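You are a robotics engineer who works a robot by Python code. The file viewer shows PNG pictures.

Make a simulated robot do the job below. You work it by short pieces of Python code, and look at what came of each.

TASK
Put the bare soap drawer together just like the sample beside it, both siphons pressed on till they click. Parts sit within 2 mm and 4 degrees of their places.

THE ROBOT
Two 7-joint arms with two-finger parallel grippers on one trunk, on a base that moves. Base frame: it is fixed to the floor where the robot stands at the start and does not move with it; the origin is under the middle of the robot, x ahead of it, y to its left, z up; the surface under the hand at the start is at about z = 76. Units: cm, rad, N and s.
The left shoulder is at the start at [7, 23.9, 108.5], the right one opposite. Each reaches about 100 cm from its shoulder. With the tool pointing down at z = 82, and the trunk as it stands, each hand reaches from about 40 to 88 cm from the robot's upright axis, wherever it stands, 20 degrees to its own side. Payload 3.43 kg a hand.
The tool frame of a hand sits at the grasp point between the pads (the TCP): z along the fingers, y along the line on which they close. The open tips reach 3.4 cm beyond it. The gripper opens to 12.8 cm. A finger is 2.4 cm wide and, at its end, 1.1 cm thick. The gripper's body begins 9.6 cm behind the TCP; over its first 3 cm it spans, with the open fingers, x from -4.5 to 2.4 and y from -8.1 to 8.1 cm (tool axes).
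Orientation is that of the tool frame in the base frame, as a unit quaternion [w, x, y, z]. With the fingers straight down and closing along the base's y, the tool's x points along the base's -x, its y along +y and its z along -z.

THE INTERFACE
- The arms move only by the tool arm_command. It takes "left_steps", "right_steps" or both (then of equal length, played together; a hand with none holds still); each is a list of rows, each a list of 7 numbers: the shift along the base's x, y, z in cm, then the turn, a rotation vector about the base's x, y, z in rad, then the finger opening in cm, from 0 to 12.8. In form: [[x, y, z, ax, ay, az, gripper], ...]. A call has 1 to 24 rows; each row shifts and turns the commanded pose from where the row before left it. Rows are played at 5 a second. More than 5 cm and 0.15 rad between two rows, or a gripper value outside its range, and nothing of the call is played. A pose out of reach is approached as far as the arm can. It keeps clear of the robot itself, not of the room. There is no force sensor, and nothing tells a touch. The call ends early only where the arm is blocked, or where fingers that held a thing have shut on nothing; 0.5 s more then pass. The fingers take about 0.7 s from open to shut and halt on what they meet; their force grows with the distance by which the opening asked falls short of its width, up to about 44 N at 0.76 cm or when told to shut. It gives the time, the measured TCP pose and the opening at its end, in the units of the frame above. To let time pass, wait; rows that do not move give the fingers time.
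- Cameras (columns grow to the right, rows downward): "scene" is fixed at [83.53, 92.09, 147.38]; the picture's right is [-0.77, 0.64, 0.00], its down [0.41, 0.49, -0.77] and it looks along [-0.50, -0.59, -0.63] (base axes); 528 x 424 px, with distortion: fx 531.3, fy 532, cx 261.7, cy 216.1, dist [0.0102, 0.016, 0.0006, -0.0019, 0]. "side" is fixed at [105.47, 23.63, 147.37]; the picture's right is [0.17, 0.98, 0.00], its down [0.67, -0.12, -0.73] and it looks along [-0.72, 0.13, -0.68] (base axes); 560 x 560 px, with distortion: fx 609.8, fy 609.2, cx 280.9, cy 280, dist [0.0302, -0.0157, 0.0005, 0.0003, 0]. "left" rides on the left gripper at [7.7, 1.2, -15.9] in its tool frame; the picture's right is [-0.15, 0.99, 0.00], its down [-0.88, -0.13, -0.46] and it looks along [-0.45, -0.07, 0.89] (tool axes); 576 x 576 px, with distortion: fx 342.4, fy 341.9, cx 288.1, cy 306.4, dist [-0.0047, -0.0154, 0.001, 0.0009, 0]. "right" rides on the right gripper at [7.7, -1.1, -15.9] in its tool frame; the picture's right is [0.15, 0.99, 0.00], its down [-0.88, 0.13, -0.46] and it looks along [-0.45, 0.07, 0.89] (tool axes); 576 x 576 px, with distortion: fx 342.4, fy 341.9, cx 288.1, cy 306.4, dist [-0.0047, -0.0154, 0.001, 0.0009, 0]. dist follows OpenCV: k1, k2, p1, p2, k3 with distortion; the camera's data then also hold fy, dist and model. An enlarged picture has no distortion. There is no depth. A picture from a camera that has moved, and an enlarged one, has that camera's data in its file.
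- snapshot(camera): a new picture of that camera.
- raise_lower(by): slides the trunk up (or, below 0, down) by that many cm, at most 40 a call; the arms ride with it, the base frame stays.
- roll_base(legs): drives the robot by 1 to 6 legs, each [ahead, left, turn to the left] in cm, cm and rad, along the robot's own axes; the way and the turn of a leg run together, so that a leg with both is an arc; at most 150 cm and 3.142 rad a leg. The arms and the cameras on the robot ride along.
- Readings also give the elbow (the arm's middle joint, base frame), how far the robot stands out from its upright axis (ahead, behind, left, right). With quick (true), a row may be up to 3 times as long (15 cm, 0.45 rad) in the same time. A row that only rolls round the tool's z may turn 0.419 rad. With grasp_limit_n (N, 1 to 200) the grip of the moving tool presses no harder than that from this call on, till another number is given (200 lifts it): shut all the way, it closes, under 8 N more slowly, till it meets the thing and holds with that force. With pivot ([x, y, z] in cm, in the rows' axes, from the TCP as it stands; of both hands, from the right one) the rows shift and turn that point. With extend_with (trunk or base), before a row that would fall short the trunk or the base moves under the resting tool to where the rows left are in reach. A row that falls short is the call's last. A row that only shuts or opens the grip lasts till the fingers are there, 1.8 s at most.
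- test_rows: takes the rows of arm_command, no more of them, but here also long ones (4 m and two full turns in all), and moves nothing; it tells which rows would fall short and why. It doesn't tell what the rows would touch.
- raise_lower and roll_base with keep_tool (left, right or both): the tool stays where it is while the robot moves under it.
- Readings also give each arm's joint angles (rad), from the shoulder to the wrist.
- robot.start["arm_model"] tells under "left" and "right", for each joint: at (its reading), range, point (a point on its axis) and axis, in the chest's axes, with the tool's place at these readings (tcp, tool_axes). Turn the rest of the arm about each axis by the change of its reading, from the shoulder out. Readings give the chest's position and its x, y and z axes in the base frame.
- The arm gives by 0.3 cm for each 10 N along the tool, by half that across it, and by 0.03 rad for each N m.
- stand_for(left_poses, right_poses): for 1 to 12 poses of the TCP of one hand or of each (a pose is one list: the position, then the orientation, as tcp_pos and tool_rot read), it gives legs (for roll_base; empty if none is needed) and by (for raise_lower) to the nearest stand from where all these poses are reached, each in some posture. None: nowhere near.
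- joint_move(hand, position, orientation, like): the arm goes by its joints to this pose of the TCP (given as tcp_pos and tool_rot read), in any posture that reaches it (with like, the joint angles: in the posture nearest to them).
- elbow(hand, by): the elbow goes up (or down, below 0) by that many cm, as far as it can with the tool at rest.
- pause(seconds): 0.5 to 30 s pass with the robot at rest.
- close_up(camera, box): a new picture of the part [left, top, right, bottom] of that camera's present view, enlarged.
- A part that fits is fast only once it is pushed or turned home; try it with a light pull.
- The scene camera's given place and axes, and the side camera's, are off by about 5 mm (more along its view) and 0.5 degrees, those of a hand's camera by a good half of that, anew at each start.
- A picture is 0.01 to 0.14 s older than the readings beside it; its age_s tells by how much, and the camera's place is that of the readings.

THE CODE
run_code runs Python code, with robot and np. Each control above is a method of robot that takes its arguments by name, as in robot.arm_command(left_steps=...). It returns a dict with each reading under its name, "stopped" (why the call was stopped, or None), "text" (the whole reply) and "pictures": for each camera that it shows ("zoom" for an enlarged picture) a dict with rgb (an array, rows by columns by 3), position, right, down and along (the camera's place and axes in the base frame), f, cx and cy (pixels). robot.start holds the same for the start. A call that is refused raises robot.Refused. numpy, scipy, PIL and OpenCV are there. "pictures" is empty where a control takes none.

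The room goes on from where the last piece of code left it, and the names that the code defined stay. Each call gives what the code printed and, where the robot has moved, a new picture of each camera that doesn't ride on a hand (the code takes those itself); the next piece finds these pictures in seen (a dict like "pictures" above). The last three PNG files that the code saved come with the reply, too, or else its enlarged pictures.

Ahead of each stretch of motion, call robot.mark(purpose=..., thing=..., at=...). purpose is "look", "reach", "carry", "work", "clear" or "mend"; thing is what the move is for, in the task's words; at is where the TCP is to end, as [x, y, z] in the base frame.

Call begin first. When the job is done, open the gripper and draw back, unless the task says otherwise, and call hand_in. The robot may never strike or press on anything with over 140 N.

Request:
begin()

```text
The code runs in /workdir/runs/start0.
time: 0.0
left_tcp_pos: [39.01, 42.83, 106.9]
left_tool_rot: [-0.001, -0.001, 1.0, -0.001]
left_opening: 12.82
left_joint angles: [2.053, 1.333, -1.415, 2.149, 2.037, -2.012, 0.93]
left_elbow: [18.18, 64.76, 115.08]
right_tcp_pos: [60.11, 9.58, 102.91]
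right_tool_rot: [0.0, 0.0, 1.0, 0.0]
right_opening: 12.76
right_joint angles: [1.719, 0.002, -1.274, 1.309, -1.501, 1.892, -1.803]
right_elbow: [49.01, -20.85, 115.76]
trunk travel left (down, up): [-56.5, 37.5]
robot x, y, heading: [-0.09, 0.12, 0.0]
stands out: [64.9, 29.9, 72.6, 30.3]
chest position: [0.34, 0.25, 108.5]
chest axes: [[1.0, 0.0, -0.0037], [0.0, 1.0, -0.0022], [0.0037, 0.0022, 1.0]]
at 0 s; pictures: scene, side
```

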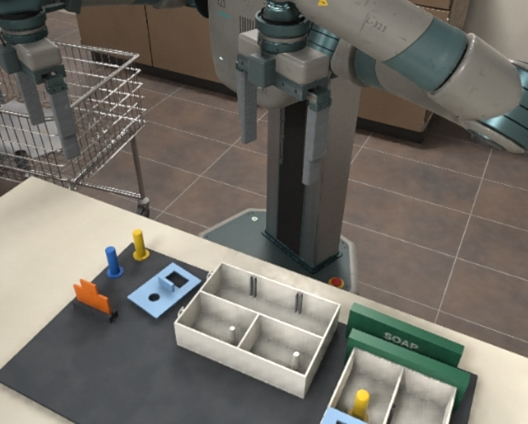

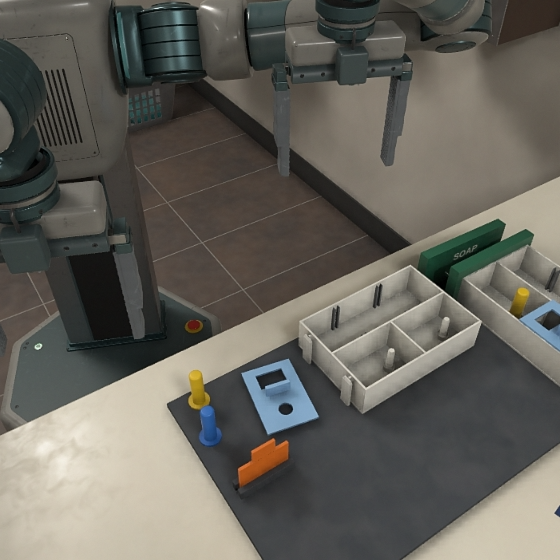

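```python
import numpy as np, cv2
from PIL import Image
print(robot.start.keys())
print(robot.start['text'])
print(robot.start['arm_model'])
def save(p,name):
    Image.fromarray(p['rgb']).save(name)
r=robot.snapshot(camera='left'); print(r['text']); pl=r['pictures']['left']; save(pl,'l.png')
print({k:v for k,v in pl.items() if k!='rgb'})
r=robot.snapshot(camera='right'); pr=r['pictures']['right']; save(pr,'r.png')
```

```text
dict_keys(['stopped', 'text', 'time', 'left_tcp_pos', 'left_tool_rot', 'left_opening', 'left_joint angles', 'left_elbow', 'right_tcp_pos', 'right_tool_rot', 'right_opening', 'right_joint angles', 'right_elbow', 'trunk travel left (down, up)', 'robot x, y, heading', 'stands out', 'chest position', 'chest axes', 'pictures', 'arm_model'])
time: 0.0
left_tcp_pos: [39.01, 42.83, 106.9]
left_tool_rot: [-0.001, -0.001, 1.0, -0.001]
left_opening: 12.82
left_joint angles: [2.053, 1.333, -1.415, 2.149, 2.037, -2.012, 0.93]
left_elbow: [18.18, 64.76, 115.08]
right_tcp_pos: [60.11, 9.58, 102.91]
right_tool_rot: [0.0, 0.0, 1.0, 0.0]
right_opening: 12.76
right_joint angles: [1.719, 0.002, -1.274, 1.309, -1.501, 1.892, -1.803]
right_elbow: [49.01, -20.85, 115.76]
trunk travel left (down, up): [-56.5, 37.5]
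robot x, y, heading: [-0.09, 0.12, 0.0]
stands out: [64.9, 29.9, 72.6, 30.3]
chest position: [0.34, 0.25, 108.5]
chest axes: [[1.0, 0.0, -0.0037], [0.0, 1.0, -0.0022], [0.0037, 0.0022, 1.0]]
{'left': {'at': [2.05268, 1.33413, -1.41616, 2.1492, 2.03697, -2.01202, 0.93009], 'range': [[-1.15192, 2.96706], [-0.40143, 2.56563], [-2.56563, 2.56563], [0.03491, 2.51327], [-2.86234, 2.86234], [-2.00713, 2.00713], [-3.00197, 3.00197]], 'point': [[6.6, 16.09, 0.1], [6.6, 23.71, 0.11], [9.27, 36.2, 1.55], [18.02, 64.58, 6.8], [25.77, 59.0, 12.75], [38.08, 42.37, 22.55], [38.11, 42.39, 17.05]], 'axis': [[0.0, -1.0, -0.0022], [-0.4667, -0.0019, 0.8844], [-0.2074, -0.9719, -0.1115], [0.5935, -0.0344, -0.8041], [-0.5377, 0.7264, -0.428], [-0.8017, -0.5977, -0.0072], [-0.0064, -0.0035, 1.0]], 'slides': [False, False, False, False, False, False, False], 'tcp': [38.23, 42.45, -1.05], 'tool_axes': [[-1.0, 0.0001, -0.0064], [0.0001, 1.0, 0.0035], [0.0064, 0.0035, -1.0]]}, 'right': {'at': [1.71897, 0.00244, -1.27426, 1.30847, -1.50186, 1.89264, -1.80223], 'range': [[-1.15192, 2.96706], [-0.40143, 2.56563], [-2.56563, 2.56563], [0.03491, 2.51327], [-2.86234, 2.86234], [-2.00713, 2.00713], [-3.00197, 3.00197]], 'point': [[6.6, -16.57, 0.02], [6.6, -24.18, 0.01], [19.31, -24.22, 1.95], [48.81, -21.18, 7.44], [54.29, -12.06, 11.12], [59.23, 9.05, 18.46], [59.27, 9.06, 12.96]], 'axis': [[0.0, -1.0, -0.0022], [0.1513, 0.0022, -0.9885], [0.9885, -0.0028, 0.1513], [-0.1454, -0.2943, 0.9446], [0.2159, 0.9223, 0.3206], [-0.9733, 0.2296, -0.0053], [0.0062, 0.0032, -1.0]], 'slides': [False, False, False, False, False, False, False], 'tcp': [59.38, 9.12, -5.14], 'tool_axes': [[-1.0, 0.0002, -0.0062], [0.0002, 1.0, 0.0032], [0.0062, 0.0032, -1.0]]}}
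taken
{'position': array([ 31.38,  44.01, 122.8 ]), 'right': array([1.475e-01, 9.891e-01, 1.000e-04]), 'down': array([ 0.8803, -0.1313,  0.4558]), 'along': array([ 0.4509, -0.067 , -0.8901]), 'f': 342.4, 'cx': 288.1, 'cy': 306.4, 'fy': 341.9, 'dist': array([-0.0047, -0.0154,  0.001 ,  0.0009,  0.    ]), 'model': 'radial', 'age_s': 0.027}
at 0 s; pictures: l.png, r.png
```

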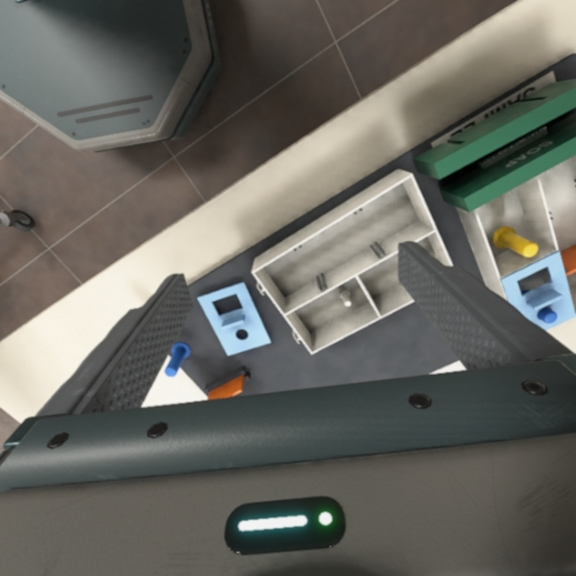

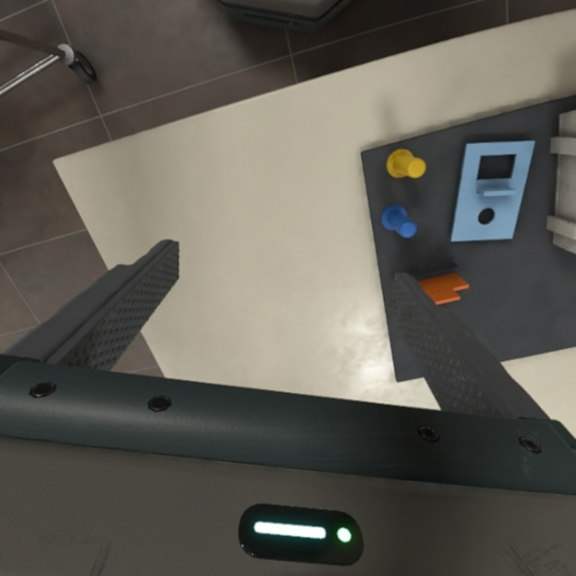

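```python
Z={}
def zoom(cam,box,name=None):
    r=robot.close_up(camera=cam,box=box)
    p=r['pictures']['zoom']
    if name:
        Z[name]=p; save(p,name+'.png')
    return p
p=zoom('left',[400,40,576,216],'a');print({k:(v if k!='rgb' else v.shape) for k,v in p.items()})
p=zoom('left',[420,180,576,336],'b')
p=zoom('side',[400,200,560,360],'c')
```

```text
{'position': array([ 31.38,  44.01, 122.8 ]), 'right': array([1.475e-01, 9.891e-01, 1.000e-04]), 'down': array([ 0.8803, -0.1313,  0.4558]), 'along': array([ 0.4509, -0.067 , -0.8901]), 'f': 1054.7, 'cx': -344.6, 'cy': 855.3, 'age_s': 0.027, 'rgb': (576, 576, 3)}
at 0 s; pictures: a.png, b.png, c.png
```

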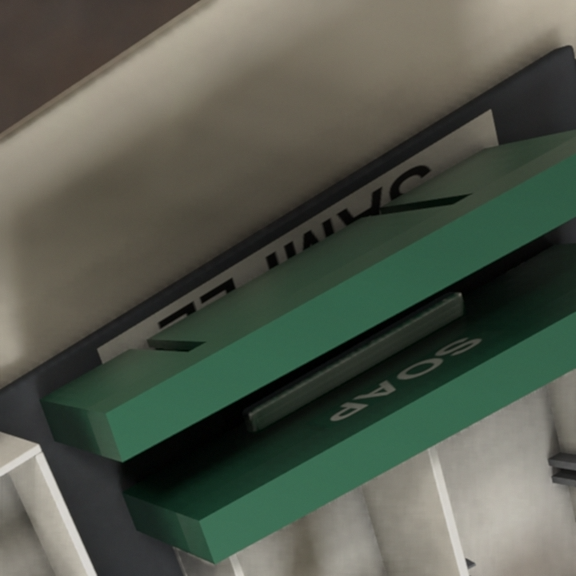

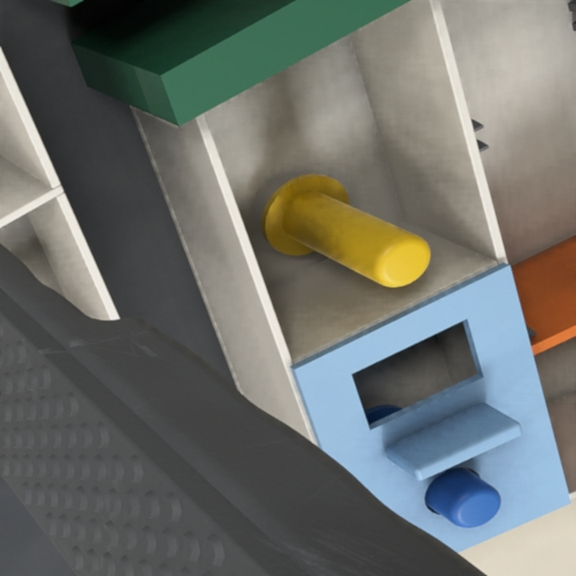

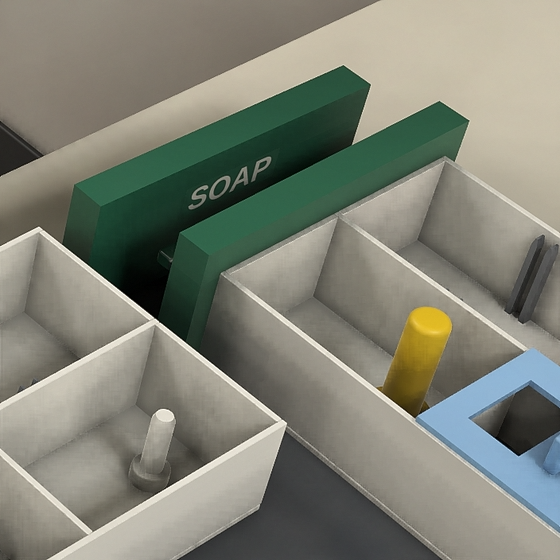

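```python
p=zoom('side',[285,245,495,425],'a')
p=zoom('side',[160,340,340,520],'b')
p=zoom('scene',[160,245,360,415],'c')
```

```text
at 0 s; pictures: a.png, b.png, c.png
```

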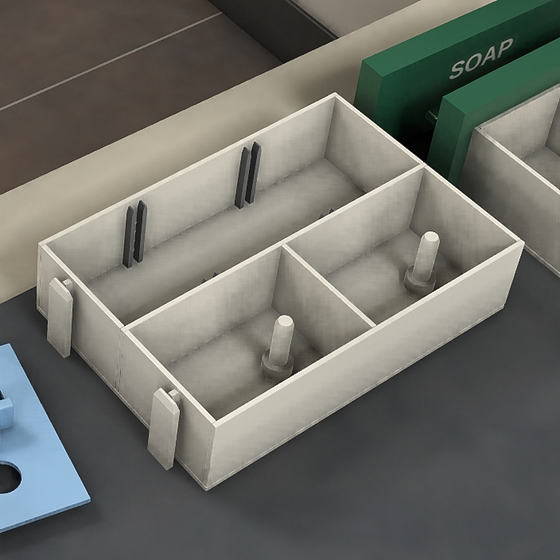

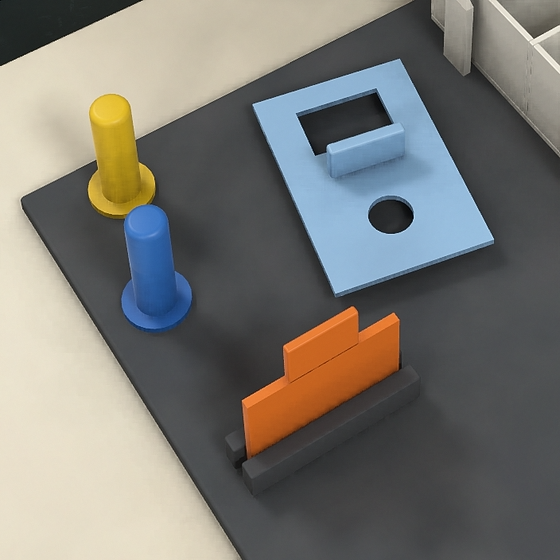

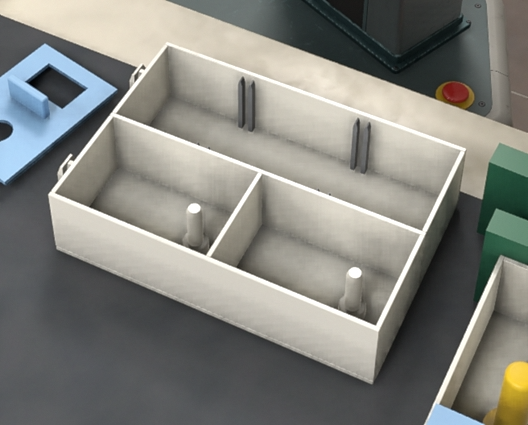

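```python
p=zoom('scene',[60,215,220,345],'a')
p=zoom('scene',[320,290,490,424],'b')
p=zoom('right',[370,110,576,316],'c')
```

```text
at 0 s; pictures: a.png, b.png, c.png
```

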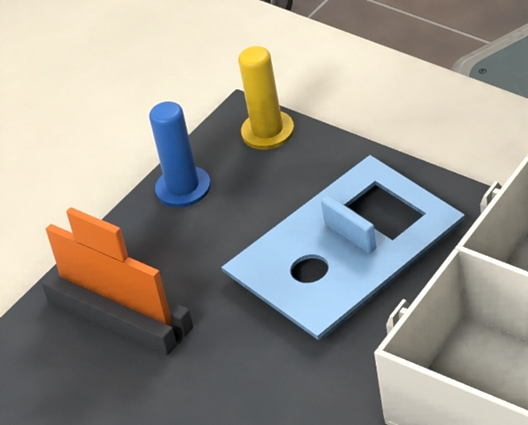

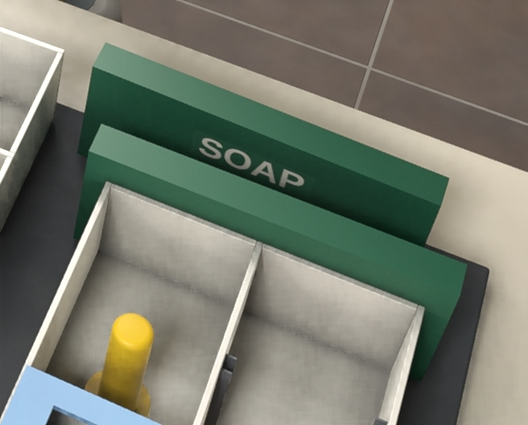

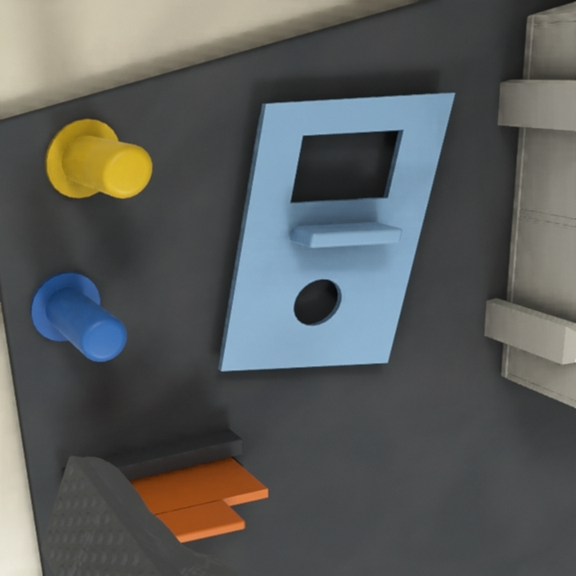

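```python
p=zoom('left',[240,150,460,370],'a')
p=zoom('left',[150,260,300,410],'b')
p=zoom('left',[476,130,576,300],'c')
```

```text
at 0 s; pictures: a.png, b.png, c.png
```

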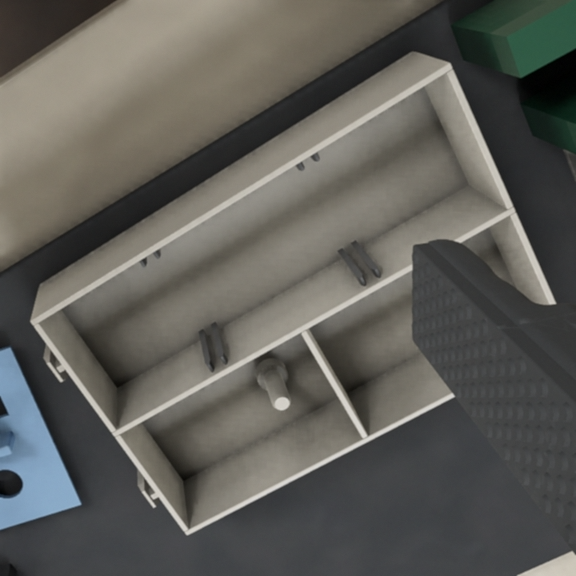

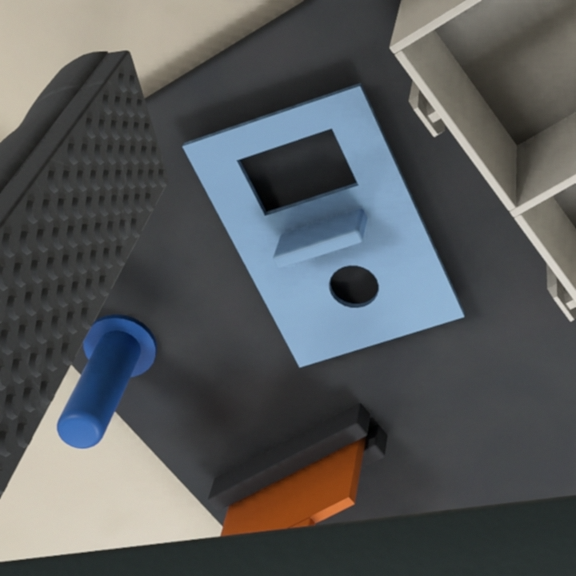

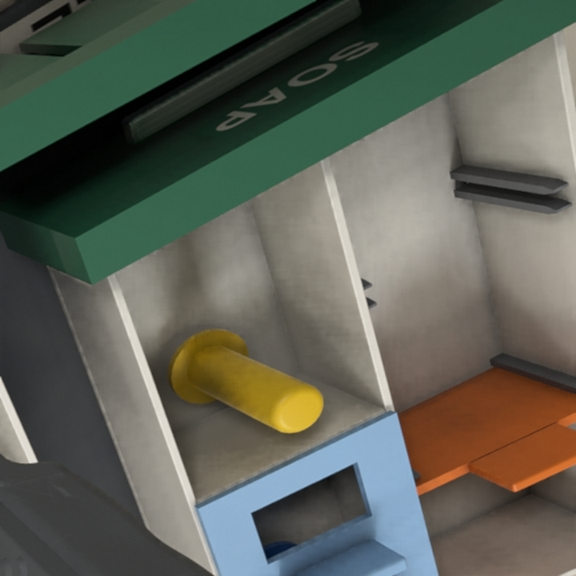

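```python
from scipy.spatial.transform import Rotation as Rot
from scipy.optimize import least_squares
np.set_printoptions(precision=3,suppress=True,linewidth=150)
Z={}
state={k:robot.start[k] for k in robot.start if k not in('pictures','text','arm_model')}
def zoom(cam,box,name,sv=True):
    r=robot.close_up(camera=cam,box=[int(b) for b in box])
    p=dict(r['pictures']['zoom']); p['cam']=cam; p['state']=dict(state)
    Z[name]=p
    if sv: save(p,name+'.png')
    return p
def ray(p,uv):
    d=p['right']*(uv[0]-p['cx'])/p['f']+p['down']*(uv[1]-p['cy'])/p.get('fy',p['f'])+p['along']
    return np.array(p['position']),d/np.linalg.norm(d)
def tri(obs):
    A=np.zeros((3,3));b=np.zeros(3);rs=[]
    for n,uv in obs:
        o,d=ray(Z[n],uv);M=np.eye(3)-np.outer(d,d);A+=M;b+=M@o;rs.append((o,M))
    X=np.linalg.solve(A,b)
    return X,[round(float(np.linalg.norm(M@(X-o))),2) for o,M in rs]
def onz(n,uv,z):
    o,d=ray(Z[n],uv);return o+d*(z-o[2])/d[2]
zoom('side',[285,245,495,425],'sd',0);zoom('side',[160,340,340,520],'sp',0);zoom('scene',[160,245,360,415],'cd',0)
zoom('scene',[60,215,220,345],'cp',0);zoom('scene',[320,290,490,424],'cf',0);zoom('right',[370,110,576,316],'rp',0)
zoom('left',[240,150,460,370],'ld',0);zoom('left',[150,260,300,410],'lp',0);zoom('left',[476,130,576,300],'ls',0)
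zoom('left',[400,40,576,216],'lf',0);zoom('left',[420,180,576,336],'ls2',0);zoom('side',[400,200,560,360],'sf',0)
for n in ['sd','cd']: print({k:v for k,v in Z[n].items() if k not in('rgb','state')})
pts={
'A':[('sd',(39,243)),('cd',(167,43)),('ld',(31,320))],
'B':[('sd',(335,93)),('cd',(465,149)),('ld',(451,64))],
'C':[('sd',(524,243)),('cd',(378,330))],
'D':[('sd',(217,427)),('cd',(49,194)),('ld',(187,534))],
'Db':[('sd',(207,490)),('cd',(57,248))],
'Cb':[('sd',(504,308)),('cd',(373,382))],
'p1':[('sd',(285,321)),('cd',(194,208)),('ld',(282,403))],
'p2':[('sd',(431,236)),('cd',(354,272))],
'cv1':[('sp',(252,103)),('cp',(371,155)),('rp',(264,103)),('lp',(183,147))],
'cv2':[('sp',(401,59)),('cp',(464,213)),('rp',(455,93)),('lp',(360,86))],
'cv3':[('sp',(494,239)),('cp',(319,334)),('rp',(388,362)),('lp',(464,317))],
'cv4':[('sp',(336,292)),('cp',(222,267)),('rp',(223,370)),('lp',(300,367))],
'yt':[('sp',(110,106)),('cp',(254,54)),('rp',(127,170))],
'bt':[('sp',(147,218)),('cp',(166,110)),('rp',(105,340)),('lp',(80,430))],
'f1':[('sf',(75,184)),('cf',(106,43)),('lf',(108,411))],
'f2':[('sf',(97,206)),('cf',(94,68)),('lf',(123,461))],
'f3':[('sf',(370,84)),('cf',(442,208))],
'f4':[('sf',(344,65)),('cf',(448,179))],
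'd1':[('sp',(243,399)),('cp',(52,223))],
'd2':[('sp',(399,319)),('cp',(159,274)),('rp',(268,496))],
'dt1':[('sp',(284,346)),('cp',(73,208))],
'dt2':[('sp',(358,313)),('cp',(117,232)),('rp',(244,529))],
}
P={}
for k,o in pts.items():
    X,e=tri(o);P[k]=X;print(k,X,e)
```

```text
{'position': array([105.47,  23.63, 147.37]), 'right': array([0.174, 0.985, 0.   ]), 'down': array([ 0.672, -0.119, -0.731]), 'along': array([-0.72 ,  0.127, -0.682]), 'f': 1632.2, 'cx': -11.0, 'cy': 133.0, 'age_s': 0.073, 'cam': 'side'}
{'position': array([ 83.53,  92.09, 147.38]), 'right': array([-0.768,  0.64 ,  0.   ]), 'down': array([ 0.405,  0.486, -0.774]), 'along': array([-0.496, -0.595, -0.633]), 'f': 1333.0, 'cx': 267.9, 'cy': -72.3, 'age_s': 0.086, 'cam': 'scene'}
A [46.334 36.898 82.783] [0.08, 0.28, 0.33]
B [37.539 56.656 82.902] [0.13, 0.13, 0.24]
C [50.98  62.63  82.822] [0.01, 0.01]
D [59.814 42.944 82.789] [0.07, 0.27, 0.27]
Db [60.03  42.858 77.794] [0.04, 0.04]
Cb [51.034 62.63  77.603] [0.06, 0.06]
p1 [53.099 48.713 81.723] [0.07, 0.21, 0.25]
p2 [48.815 58.385 81.85 ] [0.02, 0.02]
cv1 [50.742 27.507 78.348] [0.04, 0.35, 0.17, 0.39]
cv2 [49.316 34.679 78.4  ] [0.12, 0.39, 0.14, 0.37]
cv3 [59.809 36.815 78.373] [0.08, 0.3, 0.11, 0.29]
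cv4 [61.276 29.691 78.378] [0.06, 0.38, 0.15, 0.32]
yt [53.8   21.072 83.479] [0.26, 0.2, 0.2]
bt [59.695 22.255 83.256] [0.1, 0.46, 0.14, 0.42]
f1 [36.539 58.483 84.36 ] [0.09, 0.12, 0.19]
f2 [38.157 59.076 84.283] [0.2, 0.08, 0.2]
f3 [31.94  74.924 84.176] [0.12, 0.12]
f4 [30.479 74.214 84.335] [0.1, 0.1]
d1 [68.047 25.16  82.838] [0.08, 0.08]
d2 [65.358 31.477 82.376] [0.19, 0.15, 0.1]
dt1 [67.274 26.882 84.777] [0.08, 0.08]
dt2 [66.199 29.711 84.54 ] [0.19, 0.16, 0.14]
at 0 s; pictures: 025_zoom.png, 026_zoom.png, 027_zoom.png
```

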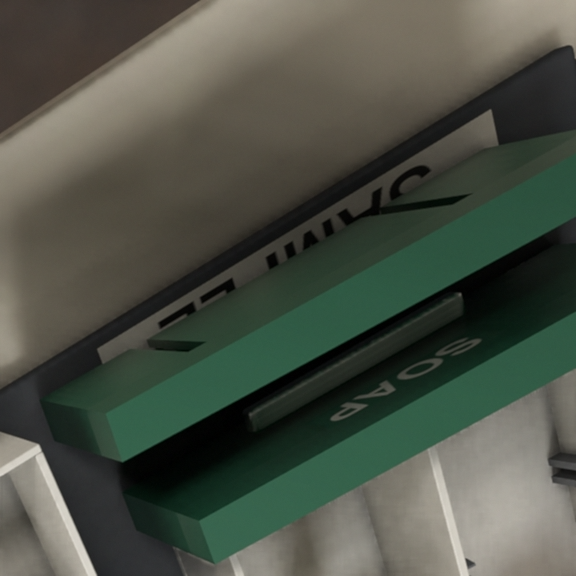

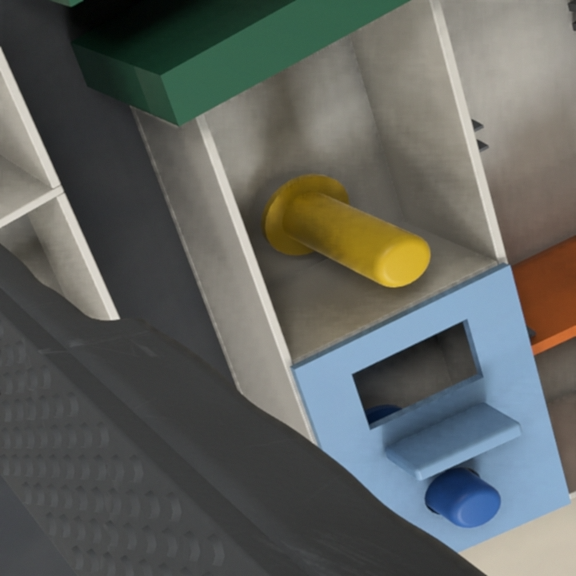

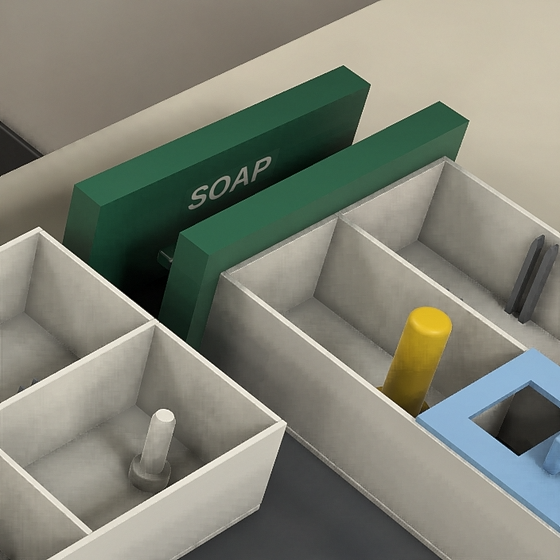

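```python
zoom('side',[290,320,380,410],'srail');zoom('left',[245,265,335,355],'lrail');zoom('scene',[160,255,240,335],'crail')
```

```text
at 0 s; pictures: srail.png, lrail.png, crail.png
```

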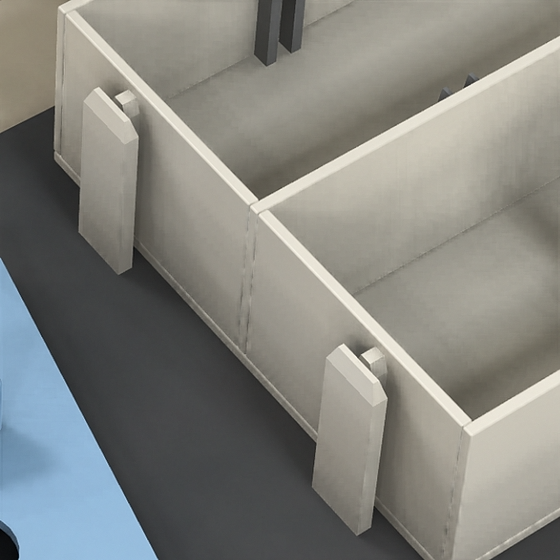

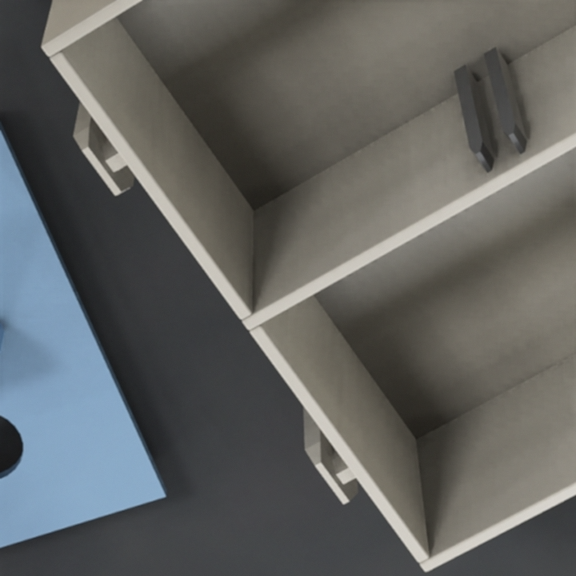

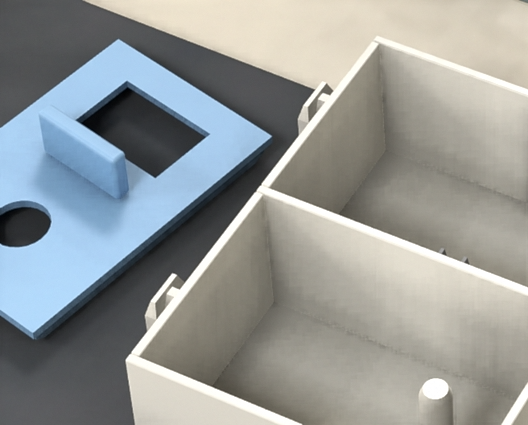

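```python
zoom('left',[405,115,495,205],'lf1');zoom('left',[486,60,576,150],'lf2');zoom('right',[456,120,576,240],'rrail')
```

```text
at 0 s; pictures: lf1.png, lf2.png, rrail.png
```

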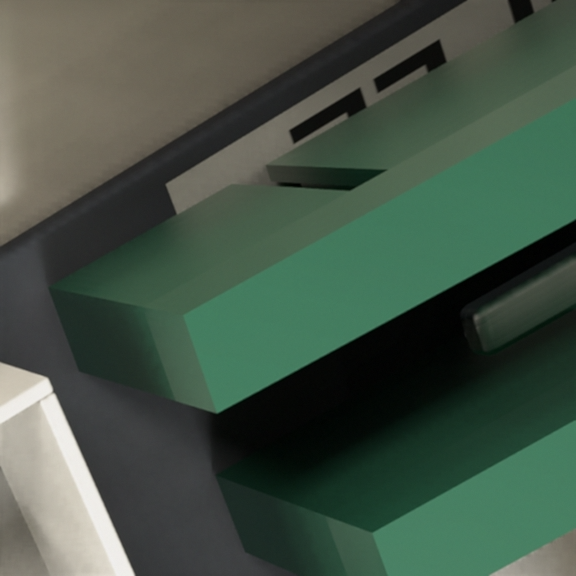

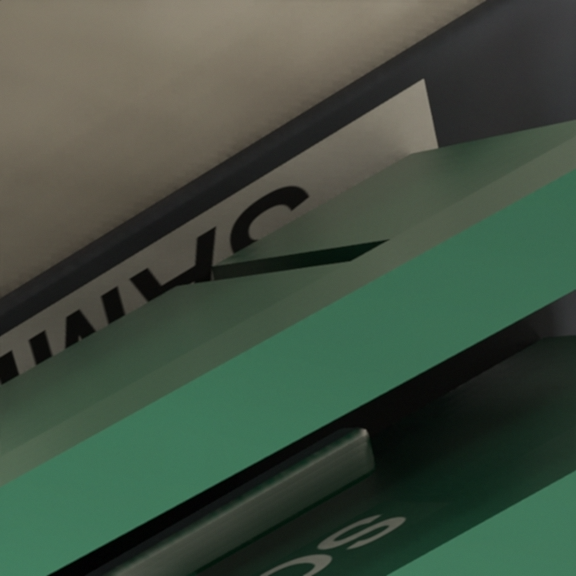

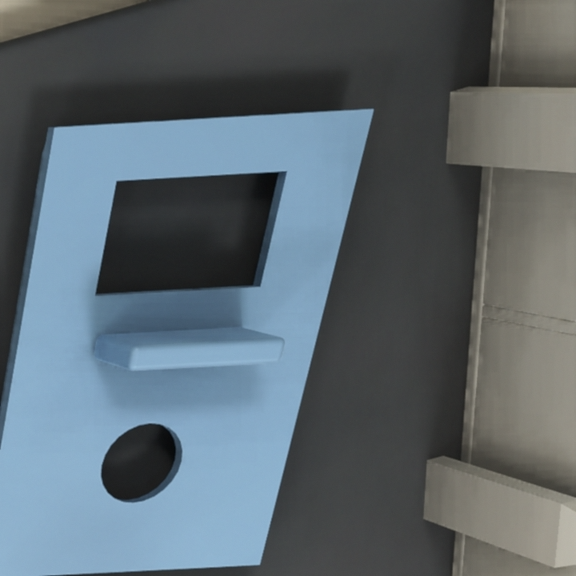

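```python
zoom('side',[365,300,465,400],'spost');zoom('side',[315,265,415,365],'sguide');zoom('side',[215,420,308,513],'sdiv')
```

```text
at 0 s; pictures: spost.png, sguide.png, sdiv.png
```

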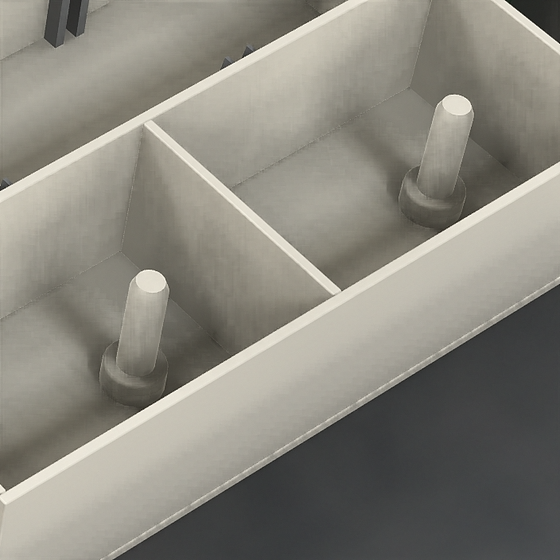

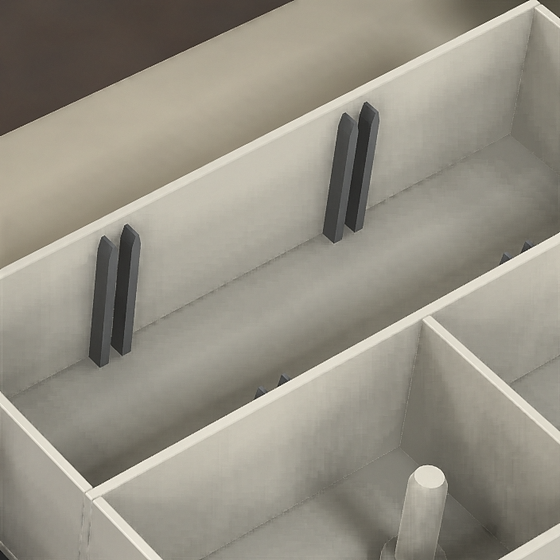

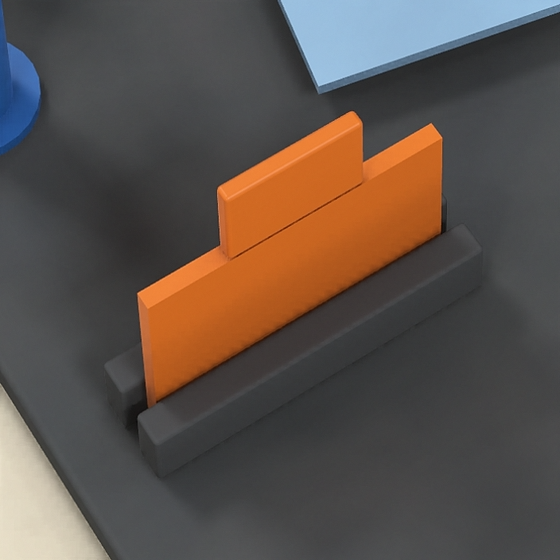

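```python
zoom('side',[160,360,253,453],'ssi');zoom('scene',[55,265,143,335],'cdiv');zoom('side',[460,440,560,560],'sx')
```

```text
at 0 s; pictures: ssi.png, cdiv.png, sx.png
```

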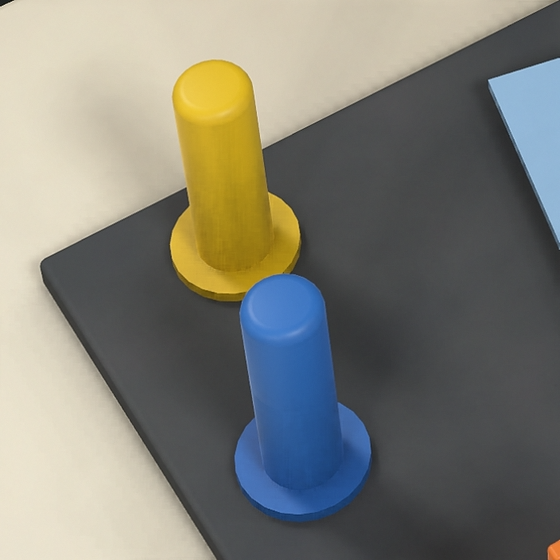

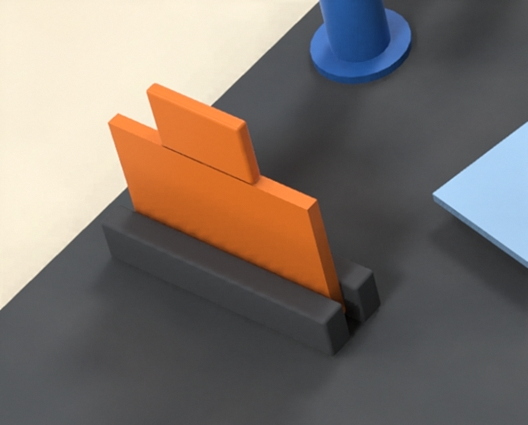

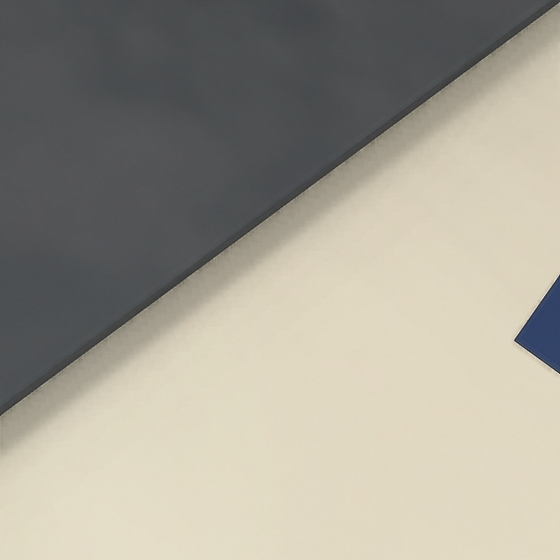

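```python
zoom('scene',[120,255,208,325],'ccov');zoom('scene',[215,300,315,380],'cpost');zoom('scene',[230,265,318,335],'cguide')
```

```text
at 0 s; pictures: ccov.png, cpost.png, cguide.png
```

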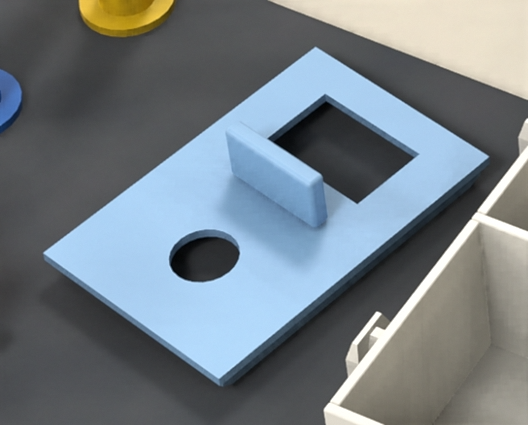

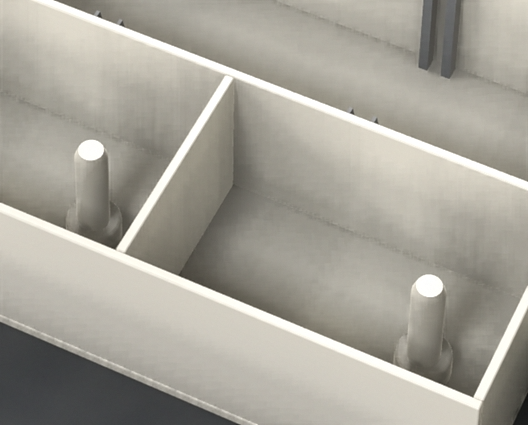

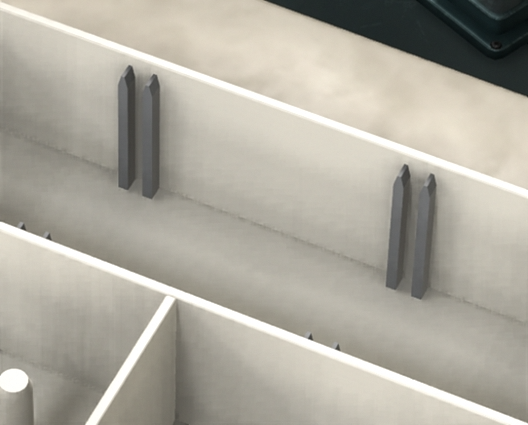

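```python
src=r'''
import numpy as np, cv2
from scipy.ndimage import map_coordinates, gaussian_filter1d
from scipy.spatial.transform import Rotation as Rot
V={};PR={}   # values, priors (mean,sigma)
def par(n,v,s=10.,force=False):
    if force or n not in V: V[n]=float(v);PR[n]=(float(v),s)
class Rec(dict):
    def __init__(s): s.used=set()
    def __getitem__(s,k): s.used.add(k);return V[k]
def rv(v):
    return cv2.Rodrigues(np.array(v,float))[0]
def Rz(a):
    c,s=np.cos(a),np.sin(a);return np.array([[c,-s,0],[s,c,0],[0,0,1.]])
def q2R(q): return Rot.from_quat([q[1],q[2],q[3],q[0]]).as_matrix()
def six(v,n): return np.array([v[n+'.x'],v[n+'.y'],v[n+'.z']]),np.array([v[n+'.a'],v[n+'.b'],v[n+'.c']])
def par6(n,val,sig,force=False):
    for k,a,s in zip('xyzabc',val,sig): par(n+'.'+k,a,s,force)
for c in ('scene','side'): par6(c,[0]*6,[.4,.4,.7,.007,.007,.007])
for c in ('left','right'): par6(c,[0]*6,[.25,.25,.4,.004,.004,.004])
VW={};INST={};BL={}
def addview(vid,p,st):
    Rc=np.stack([p['right'],p['down'],p['along']],1);U,_,Vt=np.linalg.svd(Rc);Rc=U@Vt
    w=dict(cam=p['cam'],C=np.array(p['position'],float),Rc=Rc,st=st,k=vid.split('@')[1])
    w['T']=np.array(st['left_tcp_pos'],float);w['RT']=q2R(st['left_tool_rot'])
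    VW[vid]=w
    par6('n'+w['k'],[0]*6,[NS[0]]*3+[NS[1]]*3)
NS=[.03,.002]
def toolpose(v,w):
    t,r=six(v,'n'+w['k']);return w['T']+t,rv(r)@w['RT']
def campose(v,vid):
    w=VW[vid];t,r=six(v,w['cam']);C=w['C']+w['Rc']@t;R=w['Rc']@rv(r)
    if w['cam']=='left':
        t,r=six(v,'n'+w['k']);Q=rv(r);C=w['T']+t+Q@(C-w['T']);R=Q@R
    return C,R
def inst(n,typ,val,sig,parent='world'):
    INST[n]=dict(typ=typ,parent=parent);par6(n,val,sig,True)
def ipose(v,n,vid=None):
    t,r=six(v,n);R=rv([r[0],r[1],0])@Rz(r[2]);pa=INST[n]['parent']
    if pa=='mat': return t+[0,0,v['mat']],R
    if pa=='world': return t,R
    if pa=='tool':
        T,RT=toolpose(v,VW[vid]);RT=RT@np.diag([-1.,1,-1]);return T+RT@t,RT@R
    T,RT=ipose(v,pa,vid);return T+RT@t,RT@R
TYP={}
def primpts(pr,d,Cl):
    if pr[0]=='box': return np.array(pr[1])+d*(np.array(pr[2])-np.array(pr[1]))
    if pr[0]=='pt': return np.array([pr[1]],float)
    _,cx,cy,r,z0,z1=pr[:6]   # d: [mode(0 angle, +-1 side), angle, h]
    dx,dy=Cl[0]-cx,Cl[1]-cy;a0=np.arctan2(dy,dx);da=np.arccos(min(1,r/np.hypot(dx,dy)))
    a=np.where(d[:,0]==0,d[:,1],a0+d[:,0]*da)
    return np.stack([cx+r*np.cos(a),cy+r*np.sin(a),z0+d[:,2]*(z1-z0)],1)
def blockres(v,b):
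    C,R=campose(v,b['vid'])
    if 'free' in b:
        n=b['free'];X=np.array([[v[n+'.x'],v[n+'.y'],v[n+'.z']]]*2)
    else:
        t,Q=ipose(v,b['inst'],b['vid']);Cl=Q.T@(C-t);prs=TYP[INST[b['inst']]['typ']](v)
        X=np.concatenate([primpts(prs[k],d,Cl) for k,d in b['s']])@Q.T+t
    Y=(X-C)@R;m=Y[:,:2]/Y[:,2:]
    return ((m-b['m'])*b['n']).sum(1)*b['w']
def addpt(name,obs,sig=1.5):
    X,e=tri(obs)
    for k,a in zip('xyz',X): par(name+'.'+k,a,50,True)
    for im,uv in obs:
        p=Z[im];m=np.array([(uv[0]-p['cx'])/p['f'],(uv[1]-p['cy'])/p['f']])
        BL[(im,name)]=dict(vid=p['vid'],free=name,m=np.array([m,m]),n=np.eye(2),w=p['f']/sig)
def getpt(n): return np.array([V[n+'.x'],V[n+'.y'],V[n+'.z']])
COV={}
def solve(it=3,only=None,keys=None,verbose=True):
    names=[n for n in V if PR[n][1]>0 and (only is None or only(n))];ix={n:i for i,n in enumerate(names)}
    for _ in range(it):
        H=np.diag([1/PR[n][1]**2 for n in names]);g=np.array([(V[n]-PR[n][0])/PR[n][1]**2 for n in names]);al=[]
        for key,b in BL.items():
            if keys is not None and key not in keys: continue
            rc=Rec();r=blockres(rc,b);us=[n for n in rc.used if n in ix];al.append(r)
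            if not us: continue
            J=np.empty((len(r),len(us)))
            for j,n in enumerate(us):
                o=V[n];V[n]=o+1e-5;J[:,j]=(blockres(V,b)-r)/1e-5;V[n]=o
            w=1/(1+(r/(2. if 'free' in b else .7))**2);I=[ix[n] for n in us]
            H[np.ix_(I,I)]+=J.T@(J*w[:,None]);g[I]+=J.T@(w*r)
        d=np.linalg.solve(H,-g)
        for n,x in zip(names,d): V[n]+=x
    COV['ix']=ix;COV['C']=np.linalg.inv(H);al=np.concatenate(al)
    if verbose: print('n',len(al),'med',round(float(np.median(abs(al))),3),'>2:',int((abs(al)>2).sum()))
def show(pre):
    print(pre,' '.join('%s=%.3f(%.3f)'%(n[len(pre):],V[n],np.sqrt(COV['C'][COV['ix'][n],COV['ix'][n]]) if n in COV['ix'] else 0) if not (n[-2:] in('.a','.b','.c')) else '%s=%.2fd(%.2f)'%(n[len(pre):],np.degrees(V[n]),np.degrees(np.sqrt(COV['C'][COV['ix'][n],COV['ix'][n]])) if n in COV['ix'] else 0) for n in V if n.startswith(pre)))
def ray(p,uv):
    C,R=campose(V,p['vid']);d=R@np.array([(uv[0]-p['cx'])/p['f'],(uv[1]-p['cy'])/p['f'],1]);return C,d/np.linalg.norm(d)
def proj(p,X):
    C,R=campose(V,p['vid']);Y=(np.atleast_2d(X)-C)@R
    return Y[:,:2]/Y[:,2:]*p['f']+[p['cx'],p['cy']]
'''
exec(src)
K=0
for n,p in Z.items():
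    p['vid']=p['cam']+'@0'
    if p['vid'] not in VW: addview(p['vid'],p,p['state'])
pts.update({
'p1':[('spost',(151,281)),('cpost',(91,150)),('ld',(282,403)),('sguide',(429,475))],
'p2':[('spost',(457,105)),('cpost',(429,286))],
'd1':[('sdiv',(138,293)),('cdiv',(118,113))],
'd1b':[('sdiv',(147,307)),('cdiv',(108,122))],
'd2':[('sdiv',(442,138)),('cdiv',(308,210))],
'd2b':[('sdiv',(432,123)),('cdiv',(317,200))],
'dt1':[('sdiv',(218,186)),('cdiv',(154,83))],
'dt2':[('sdiv',(363,121)),('cdiv',(238,129))],
'st1':[('sdiv',(156,444)),('cdiv',(102,222))],
'st1b':[('sdiv',(162,477)),('cdiv',(110,256))],
'st2':[('sdiv',(482,252)),('cdiv',(326,324))],
'g1':[('sguide',(107,238)),('cguide',(128,67))],
'g2':[('sguide',(129,226)),('cguide',(153,76))],
'g3':[('sguide',(348,115)),('cguide',(404,167))],
'g4':[('sguide',(370,104)),('cguide',(430,176))],
'g3b':[('sguide',(333,243)),('cguide',(396,290))],
'g4b':[('sguide',(363,229)),('cguide',(422,299))],
'r1a':[('srail',(97,87)),('crail',(324,82)),('lrail',(85,149))],
'r1b':[('srail',(128,120)),('lrail',(119,193))],
'r2a':[('srail',(341,345)),('crail',(174,274)),('lrail',(318,463))],
'r2b':[('srail',(377,384)),('lrail',(347,502))],
'r2c':[('srail',(361,535)),('rrail',(424,517))],
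'r2d':[('srail',(312,486)),('rrail',(427,460))],
'r1c':[('srail',(119,274)),('rrail',(447,162))],
'r1d':[('srail',(79,232)),('rrail',(450,92))],
'cv1':[('sp',(252,103)),('ccov',(316,47)),('rrail',(54,128)),('lp',(183,147))],
'cv2':[('sp',(401,59)),('ccov',(489,156)),('rrail',(374,109)),('lp',(360,86))],
'cv3':[('sp',(494,239)),('ccov',(221,379)),('rrail',(261,564)),('lp',(464,317))],
'cv4':[('sdiv',(319,86)),('ccov',(43,252)),('rp',(223,370)),('lp',(300,367))],
'h1':[('sp',(328,145)),('ccov',(234,120)),('rrail',(133,346))],
'h2':[('sp',(405,130)),('ccov',(314,186)),('rrail',(281,359))],
'yt':[('ssi',(212,87)),('cp',(254,54)),('rp',(127,170))],
'bt':[('ssi',(282,303)),('cp',(166,110)),('rp',(105,340)),('lp',(80,430))],
'mx':[('spost',(148,122)),('cpost',(229,76)),('ld',(306,332))],
})
for k,o in pts.items(): addpt('P'+k,o)
solve(6)
for c in ('scene','side','left','right'): show(c)
A_,B_,C_,D_=[getpt('P'+k) for k in 'ABCD']
u=(B_-A_+C_-D_);u[2]=0;u/=np.linalg.norm(u);w=np.array([u[1],-u[0],0]);O=(A_+D_)/2;O[2]=0
print(np.degrees(np.arctan2(w[1],w[0])),O)
for k in pts:
    X=getpt('P'+k);print(k,X,'drawer',np.array([(X-O)@w,(X-O)@u]),[np.round(np.linalg.norm(blockres(V,BL[(im,'P'+k)])),1).item() for im,_ in pts[k]])
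```

```text
n 222 med 0.184 >2: 0
scene .x=-0.191(0.286) .y=-0.025(0.291) .z=-0.104(0.441) .a=-0.33d(0.20) .b=0.32d(0.18) .c=-0.16d(0.19)
side .x=0.008(0.274) .y=0.040(0.288) .z=-0.299(0.381) .a=-0.06d(0.19) .b=0.07d(0.18) .c=0.18d(0.18)
left .x=-0.115(0.195) .y=-0.070(0.205) .z=-0.181(0.250) .a=0.00d(0.19) .b=-0.02d(0.18) .c=-0.18d(0.17)
right .x=0.144(0.206) .y=0.003(0.195) .z=0.178(0.265) .a=-0.03d(0.20) .b=-0.09d(0.18) .c=-0.02d(0.17)
24.11035063628871 [53.043 40.027  0.   ]
A [46.242 36.977 82.317] drawer [-7.453 -0.006] [0.2, 0.3, 0.1]
B [37.351 56.929 82.338] drawer [-7.418 21.837] [0.2, 0.4, 0.3]
C [50.883 63.012 82.312] drawer [ 7.418 21.862] [0.5, 0.5]
D [59.843 43.077 82.354] drawer [7.453 0.006] [0.6, 0.5, 0.3]
Db [59.867 43.091 77.047] drawer [7.481 0.009] [0.2, 0.2]
Cb [50.908 63.034 77.005] drawer [ 7.45  21.871] [1.0, 1.1]
p1 [53.069 48.903 81.27 ] drawer [3.65  8.091] [0.4, 0.2, 0.2, 0.6]
p2 [48.658 58.798 81.247] drawer [ 3.666 18.924] [0.0, 0.0]
cv1 [50.76  27.61  77.974] drawer [ -7.155 -10.401] [0.9, 0.5, 0.2, 0.2]
cv2 [49.298 34.811 77.952] drawer [-5.549 -3.231] [0.6, 0.2, 0.1, 0.5]
cv3 [59.869 36.972 77.937] drawer [ 4.983 -5.577] [0.6, 0.8, 0.3, 1.1]
cv4 [61.35  29.759 77.975] drawer [  3.388 -12.766] [0.4, 0.3, 1.4, 0.2]
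yt [53.737 21.26  82.871] drawer [ -7.032 -17.413] [0.7, 0.6, 0.8]
bt [59.73  22.297 82.899] drawer [ -1.139 -18.915] [0.2, 0.6, 0.5, 0.9]
f1 [36.343 58.767 83.806] drawer [-7.588 23.927] [0.4, 0.5, 0.2]
f2 [38.022 59.366 83.779] drawer [-5.81  23.788] [2.0, 1.4, 0.7]
f3 [31.765 75.416 83.729] drawer [-4.965 40.993] [0.8, 0.8]
f4 [30.295 74.705 83.893] drawer [-6.597 40.945] [0.6, 0.6]
d1 [67.891 25.148 81.959] drawer [  7.475 -19.647] [0.0, 0.0]
d2 [65.496 31.671 81.882] drawer [  7.954 -12.714] [0.2, 0.2]
dt1 [67.16  26.92  84.127] drawer [  7.531 -17.731] [0.5, 0.7]
dt2 [66.21  29.935 84.111] drawer [  7.896 -14.59 ] [0.1, 0.2]
d1b [68.237 25.285 81.969] drawer [  7.847 -19.663] [0.3, 0.4]
d2b [65.146 31.532 81.92 ] drawer [  7.577 -12.699] [0.0, 0.0]
st1 [69.205 25.165 78.399] drawer [  8.681 -20.168] [0.1, 0.2]
st1b [69.273 25.227 77.108] drawer [  8.769 -20.139] [0.6, 0.8]
st2 [66.077 32.431 78.26 ] drawer [  8.794 -12.258] [0.7, 1.0]
g1 [44.177 42.668 82.058] drawer [-7.014  6.032] [0.1, 0.1]
g2 [43.829 43.366 82.031] drawer [-7.046  6.811] [0.1, 0.1]
g3 [40.701 50.416 82.019] drawer [-7.022 14.524] [0.1, 0.1]
g4 [40.405 51.136 82.05 ] drawer [-6.998 15.302] [0.1, 0.1]
g3b [40.762 50.503 76.977] drawer [-6.93  14.578] [0.1, 0.1]
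g4b [40.623 51.4   77.277] drawer [-6.69  15.454] [0.6, 0.5]
r1a [48.692 37.355 82.136] drawer [-5.063 -0.662] [0.3, 0.4, 0.1]
r1b [49.776 37.857 82.114] drawer [-3.869 -0.647] [0.1, 0.1]
r2a [56.88  41.023 82.092] drawer [ 3.909 -0.659] [0.1, 0.2, 0.2]
r2b [58.007 41.526 82.051] drawer [ 5.143 -0.66 ] [0.0, 0.0]
r2c [58.219 41.503 76.841] drawer [ 5.327 -0.767] [0.4, 0.4]
r2d [56.791 40.746 76.944] drawer [ 3.715 -0.875] [0.2, 0.2]
r1c [50.046 37.749 76.943] drawer [-3.665 -0.856] [0.2, 0.2]
r1d [48.618 37.075 76.941] drawer [-5.244 -0.887] [0.2, 0.1]
h1 [55.039 30.399 79.773] drawer [-2.11  -9.604] [1.2, 2.0, 0.8]
h2 [54.763 34.007 79.723] drawer [-0.889 -6.198] [0.5, 1.3, 0.7]
mx [48.76  50.081 82.378] drawer [ 0.198 10.926] [0.4, 0.3, 1.2]
at 0 s; pictures: none, as the robot has not moved
```

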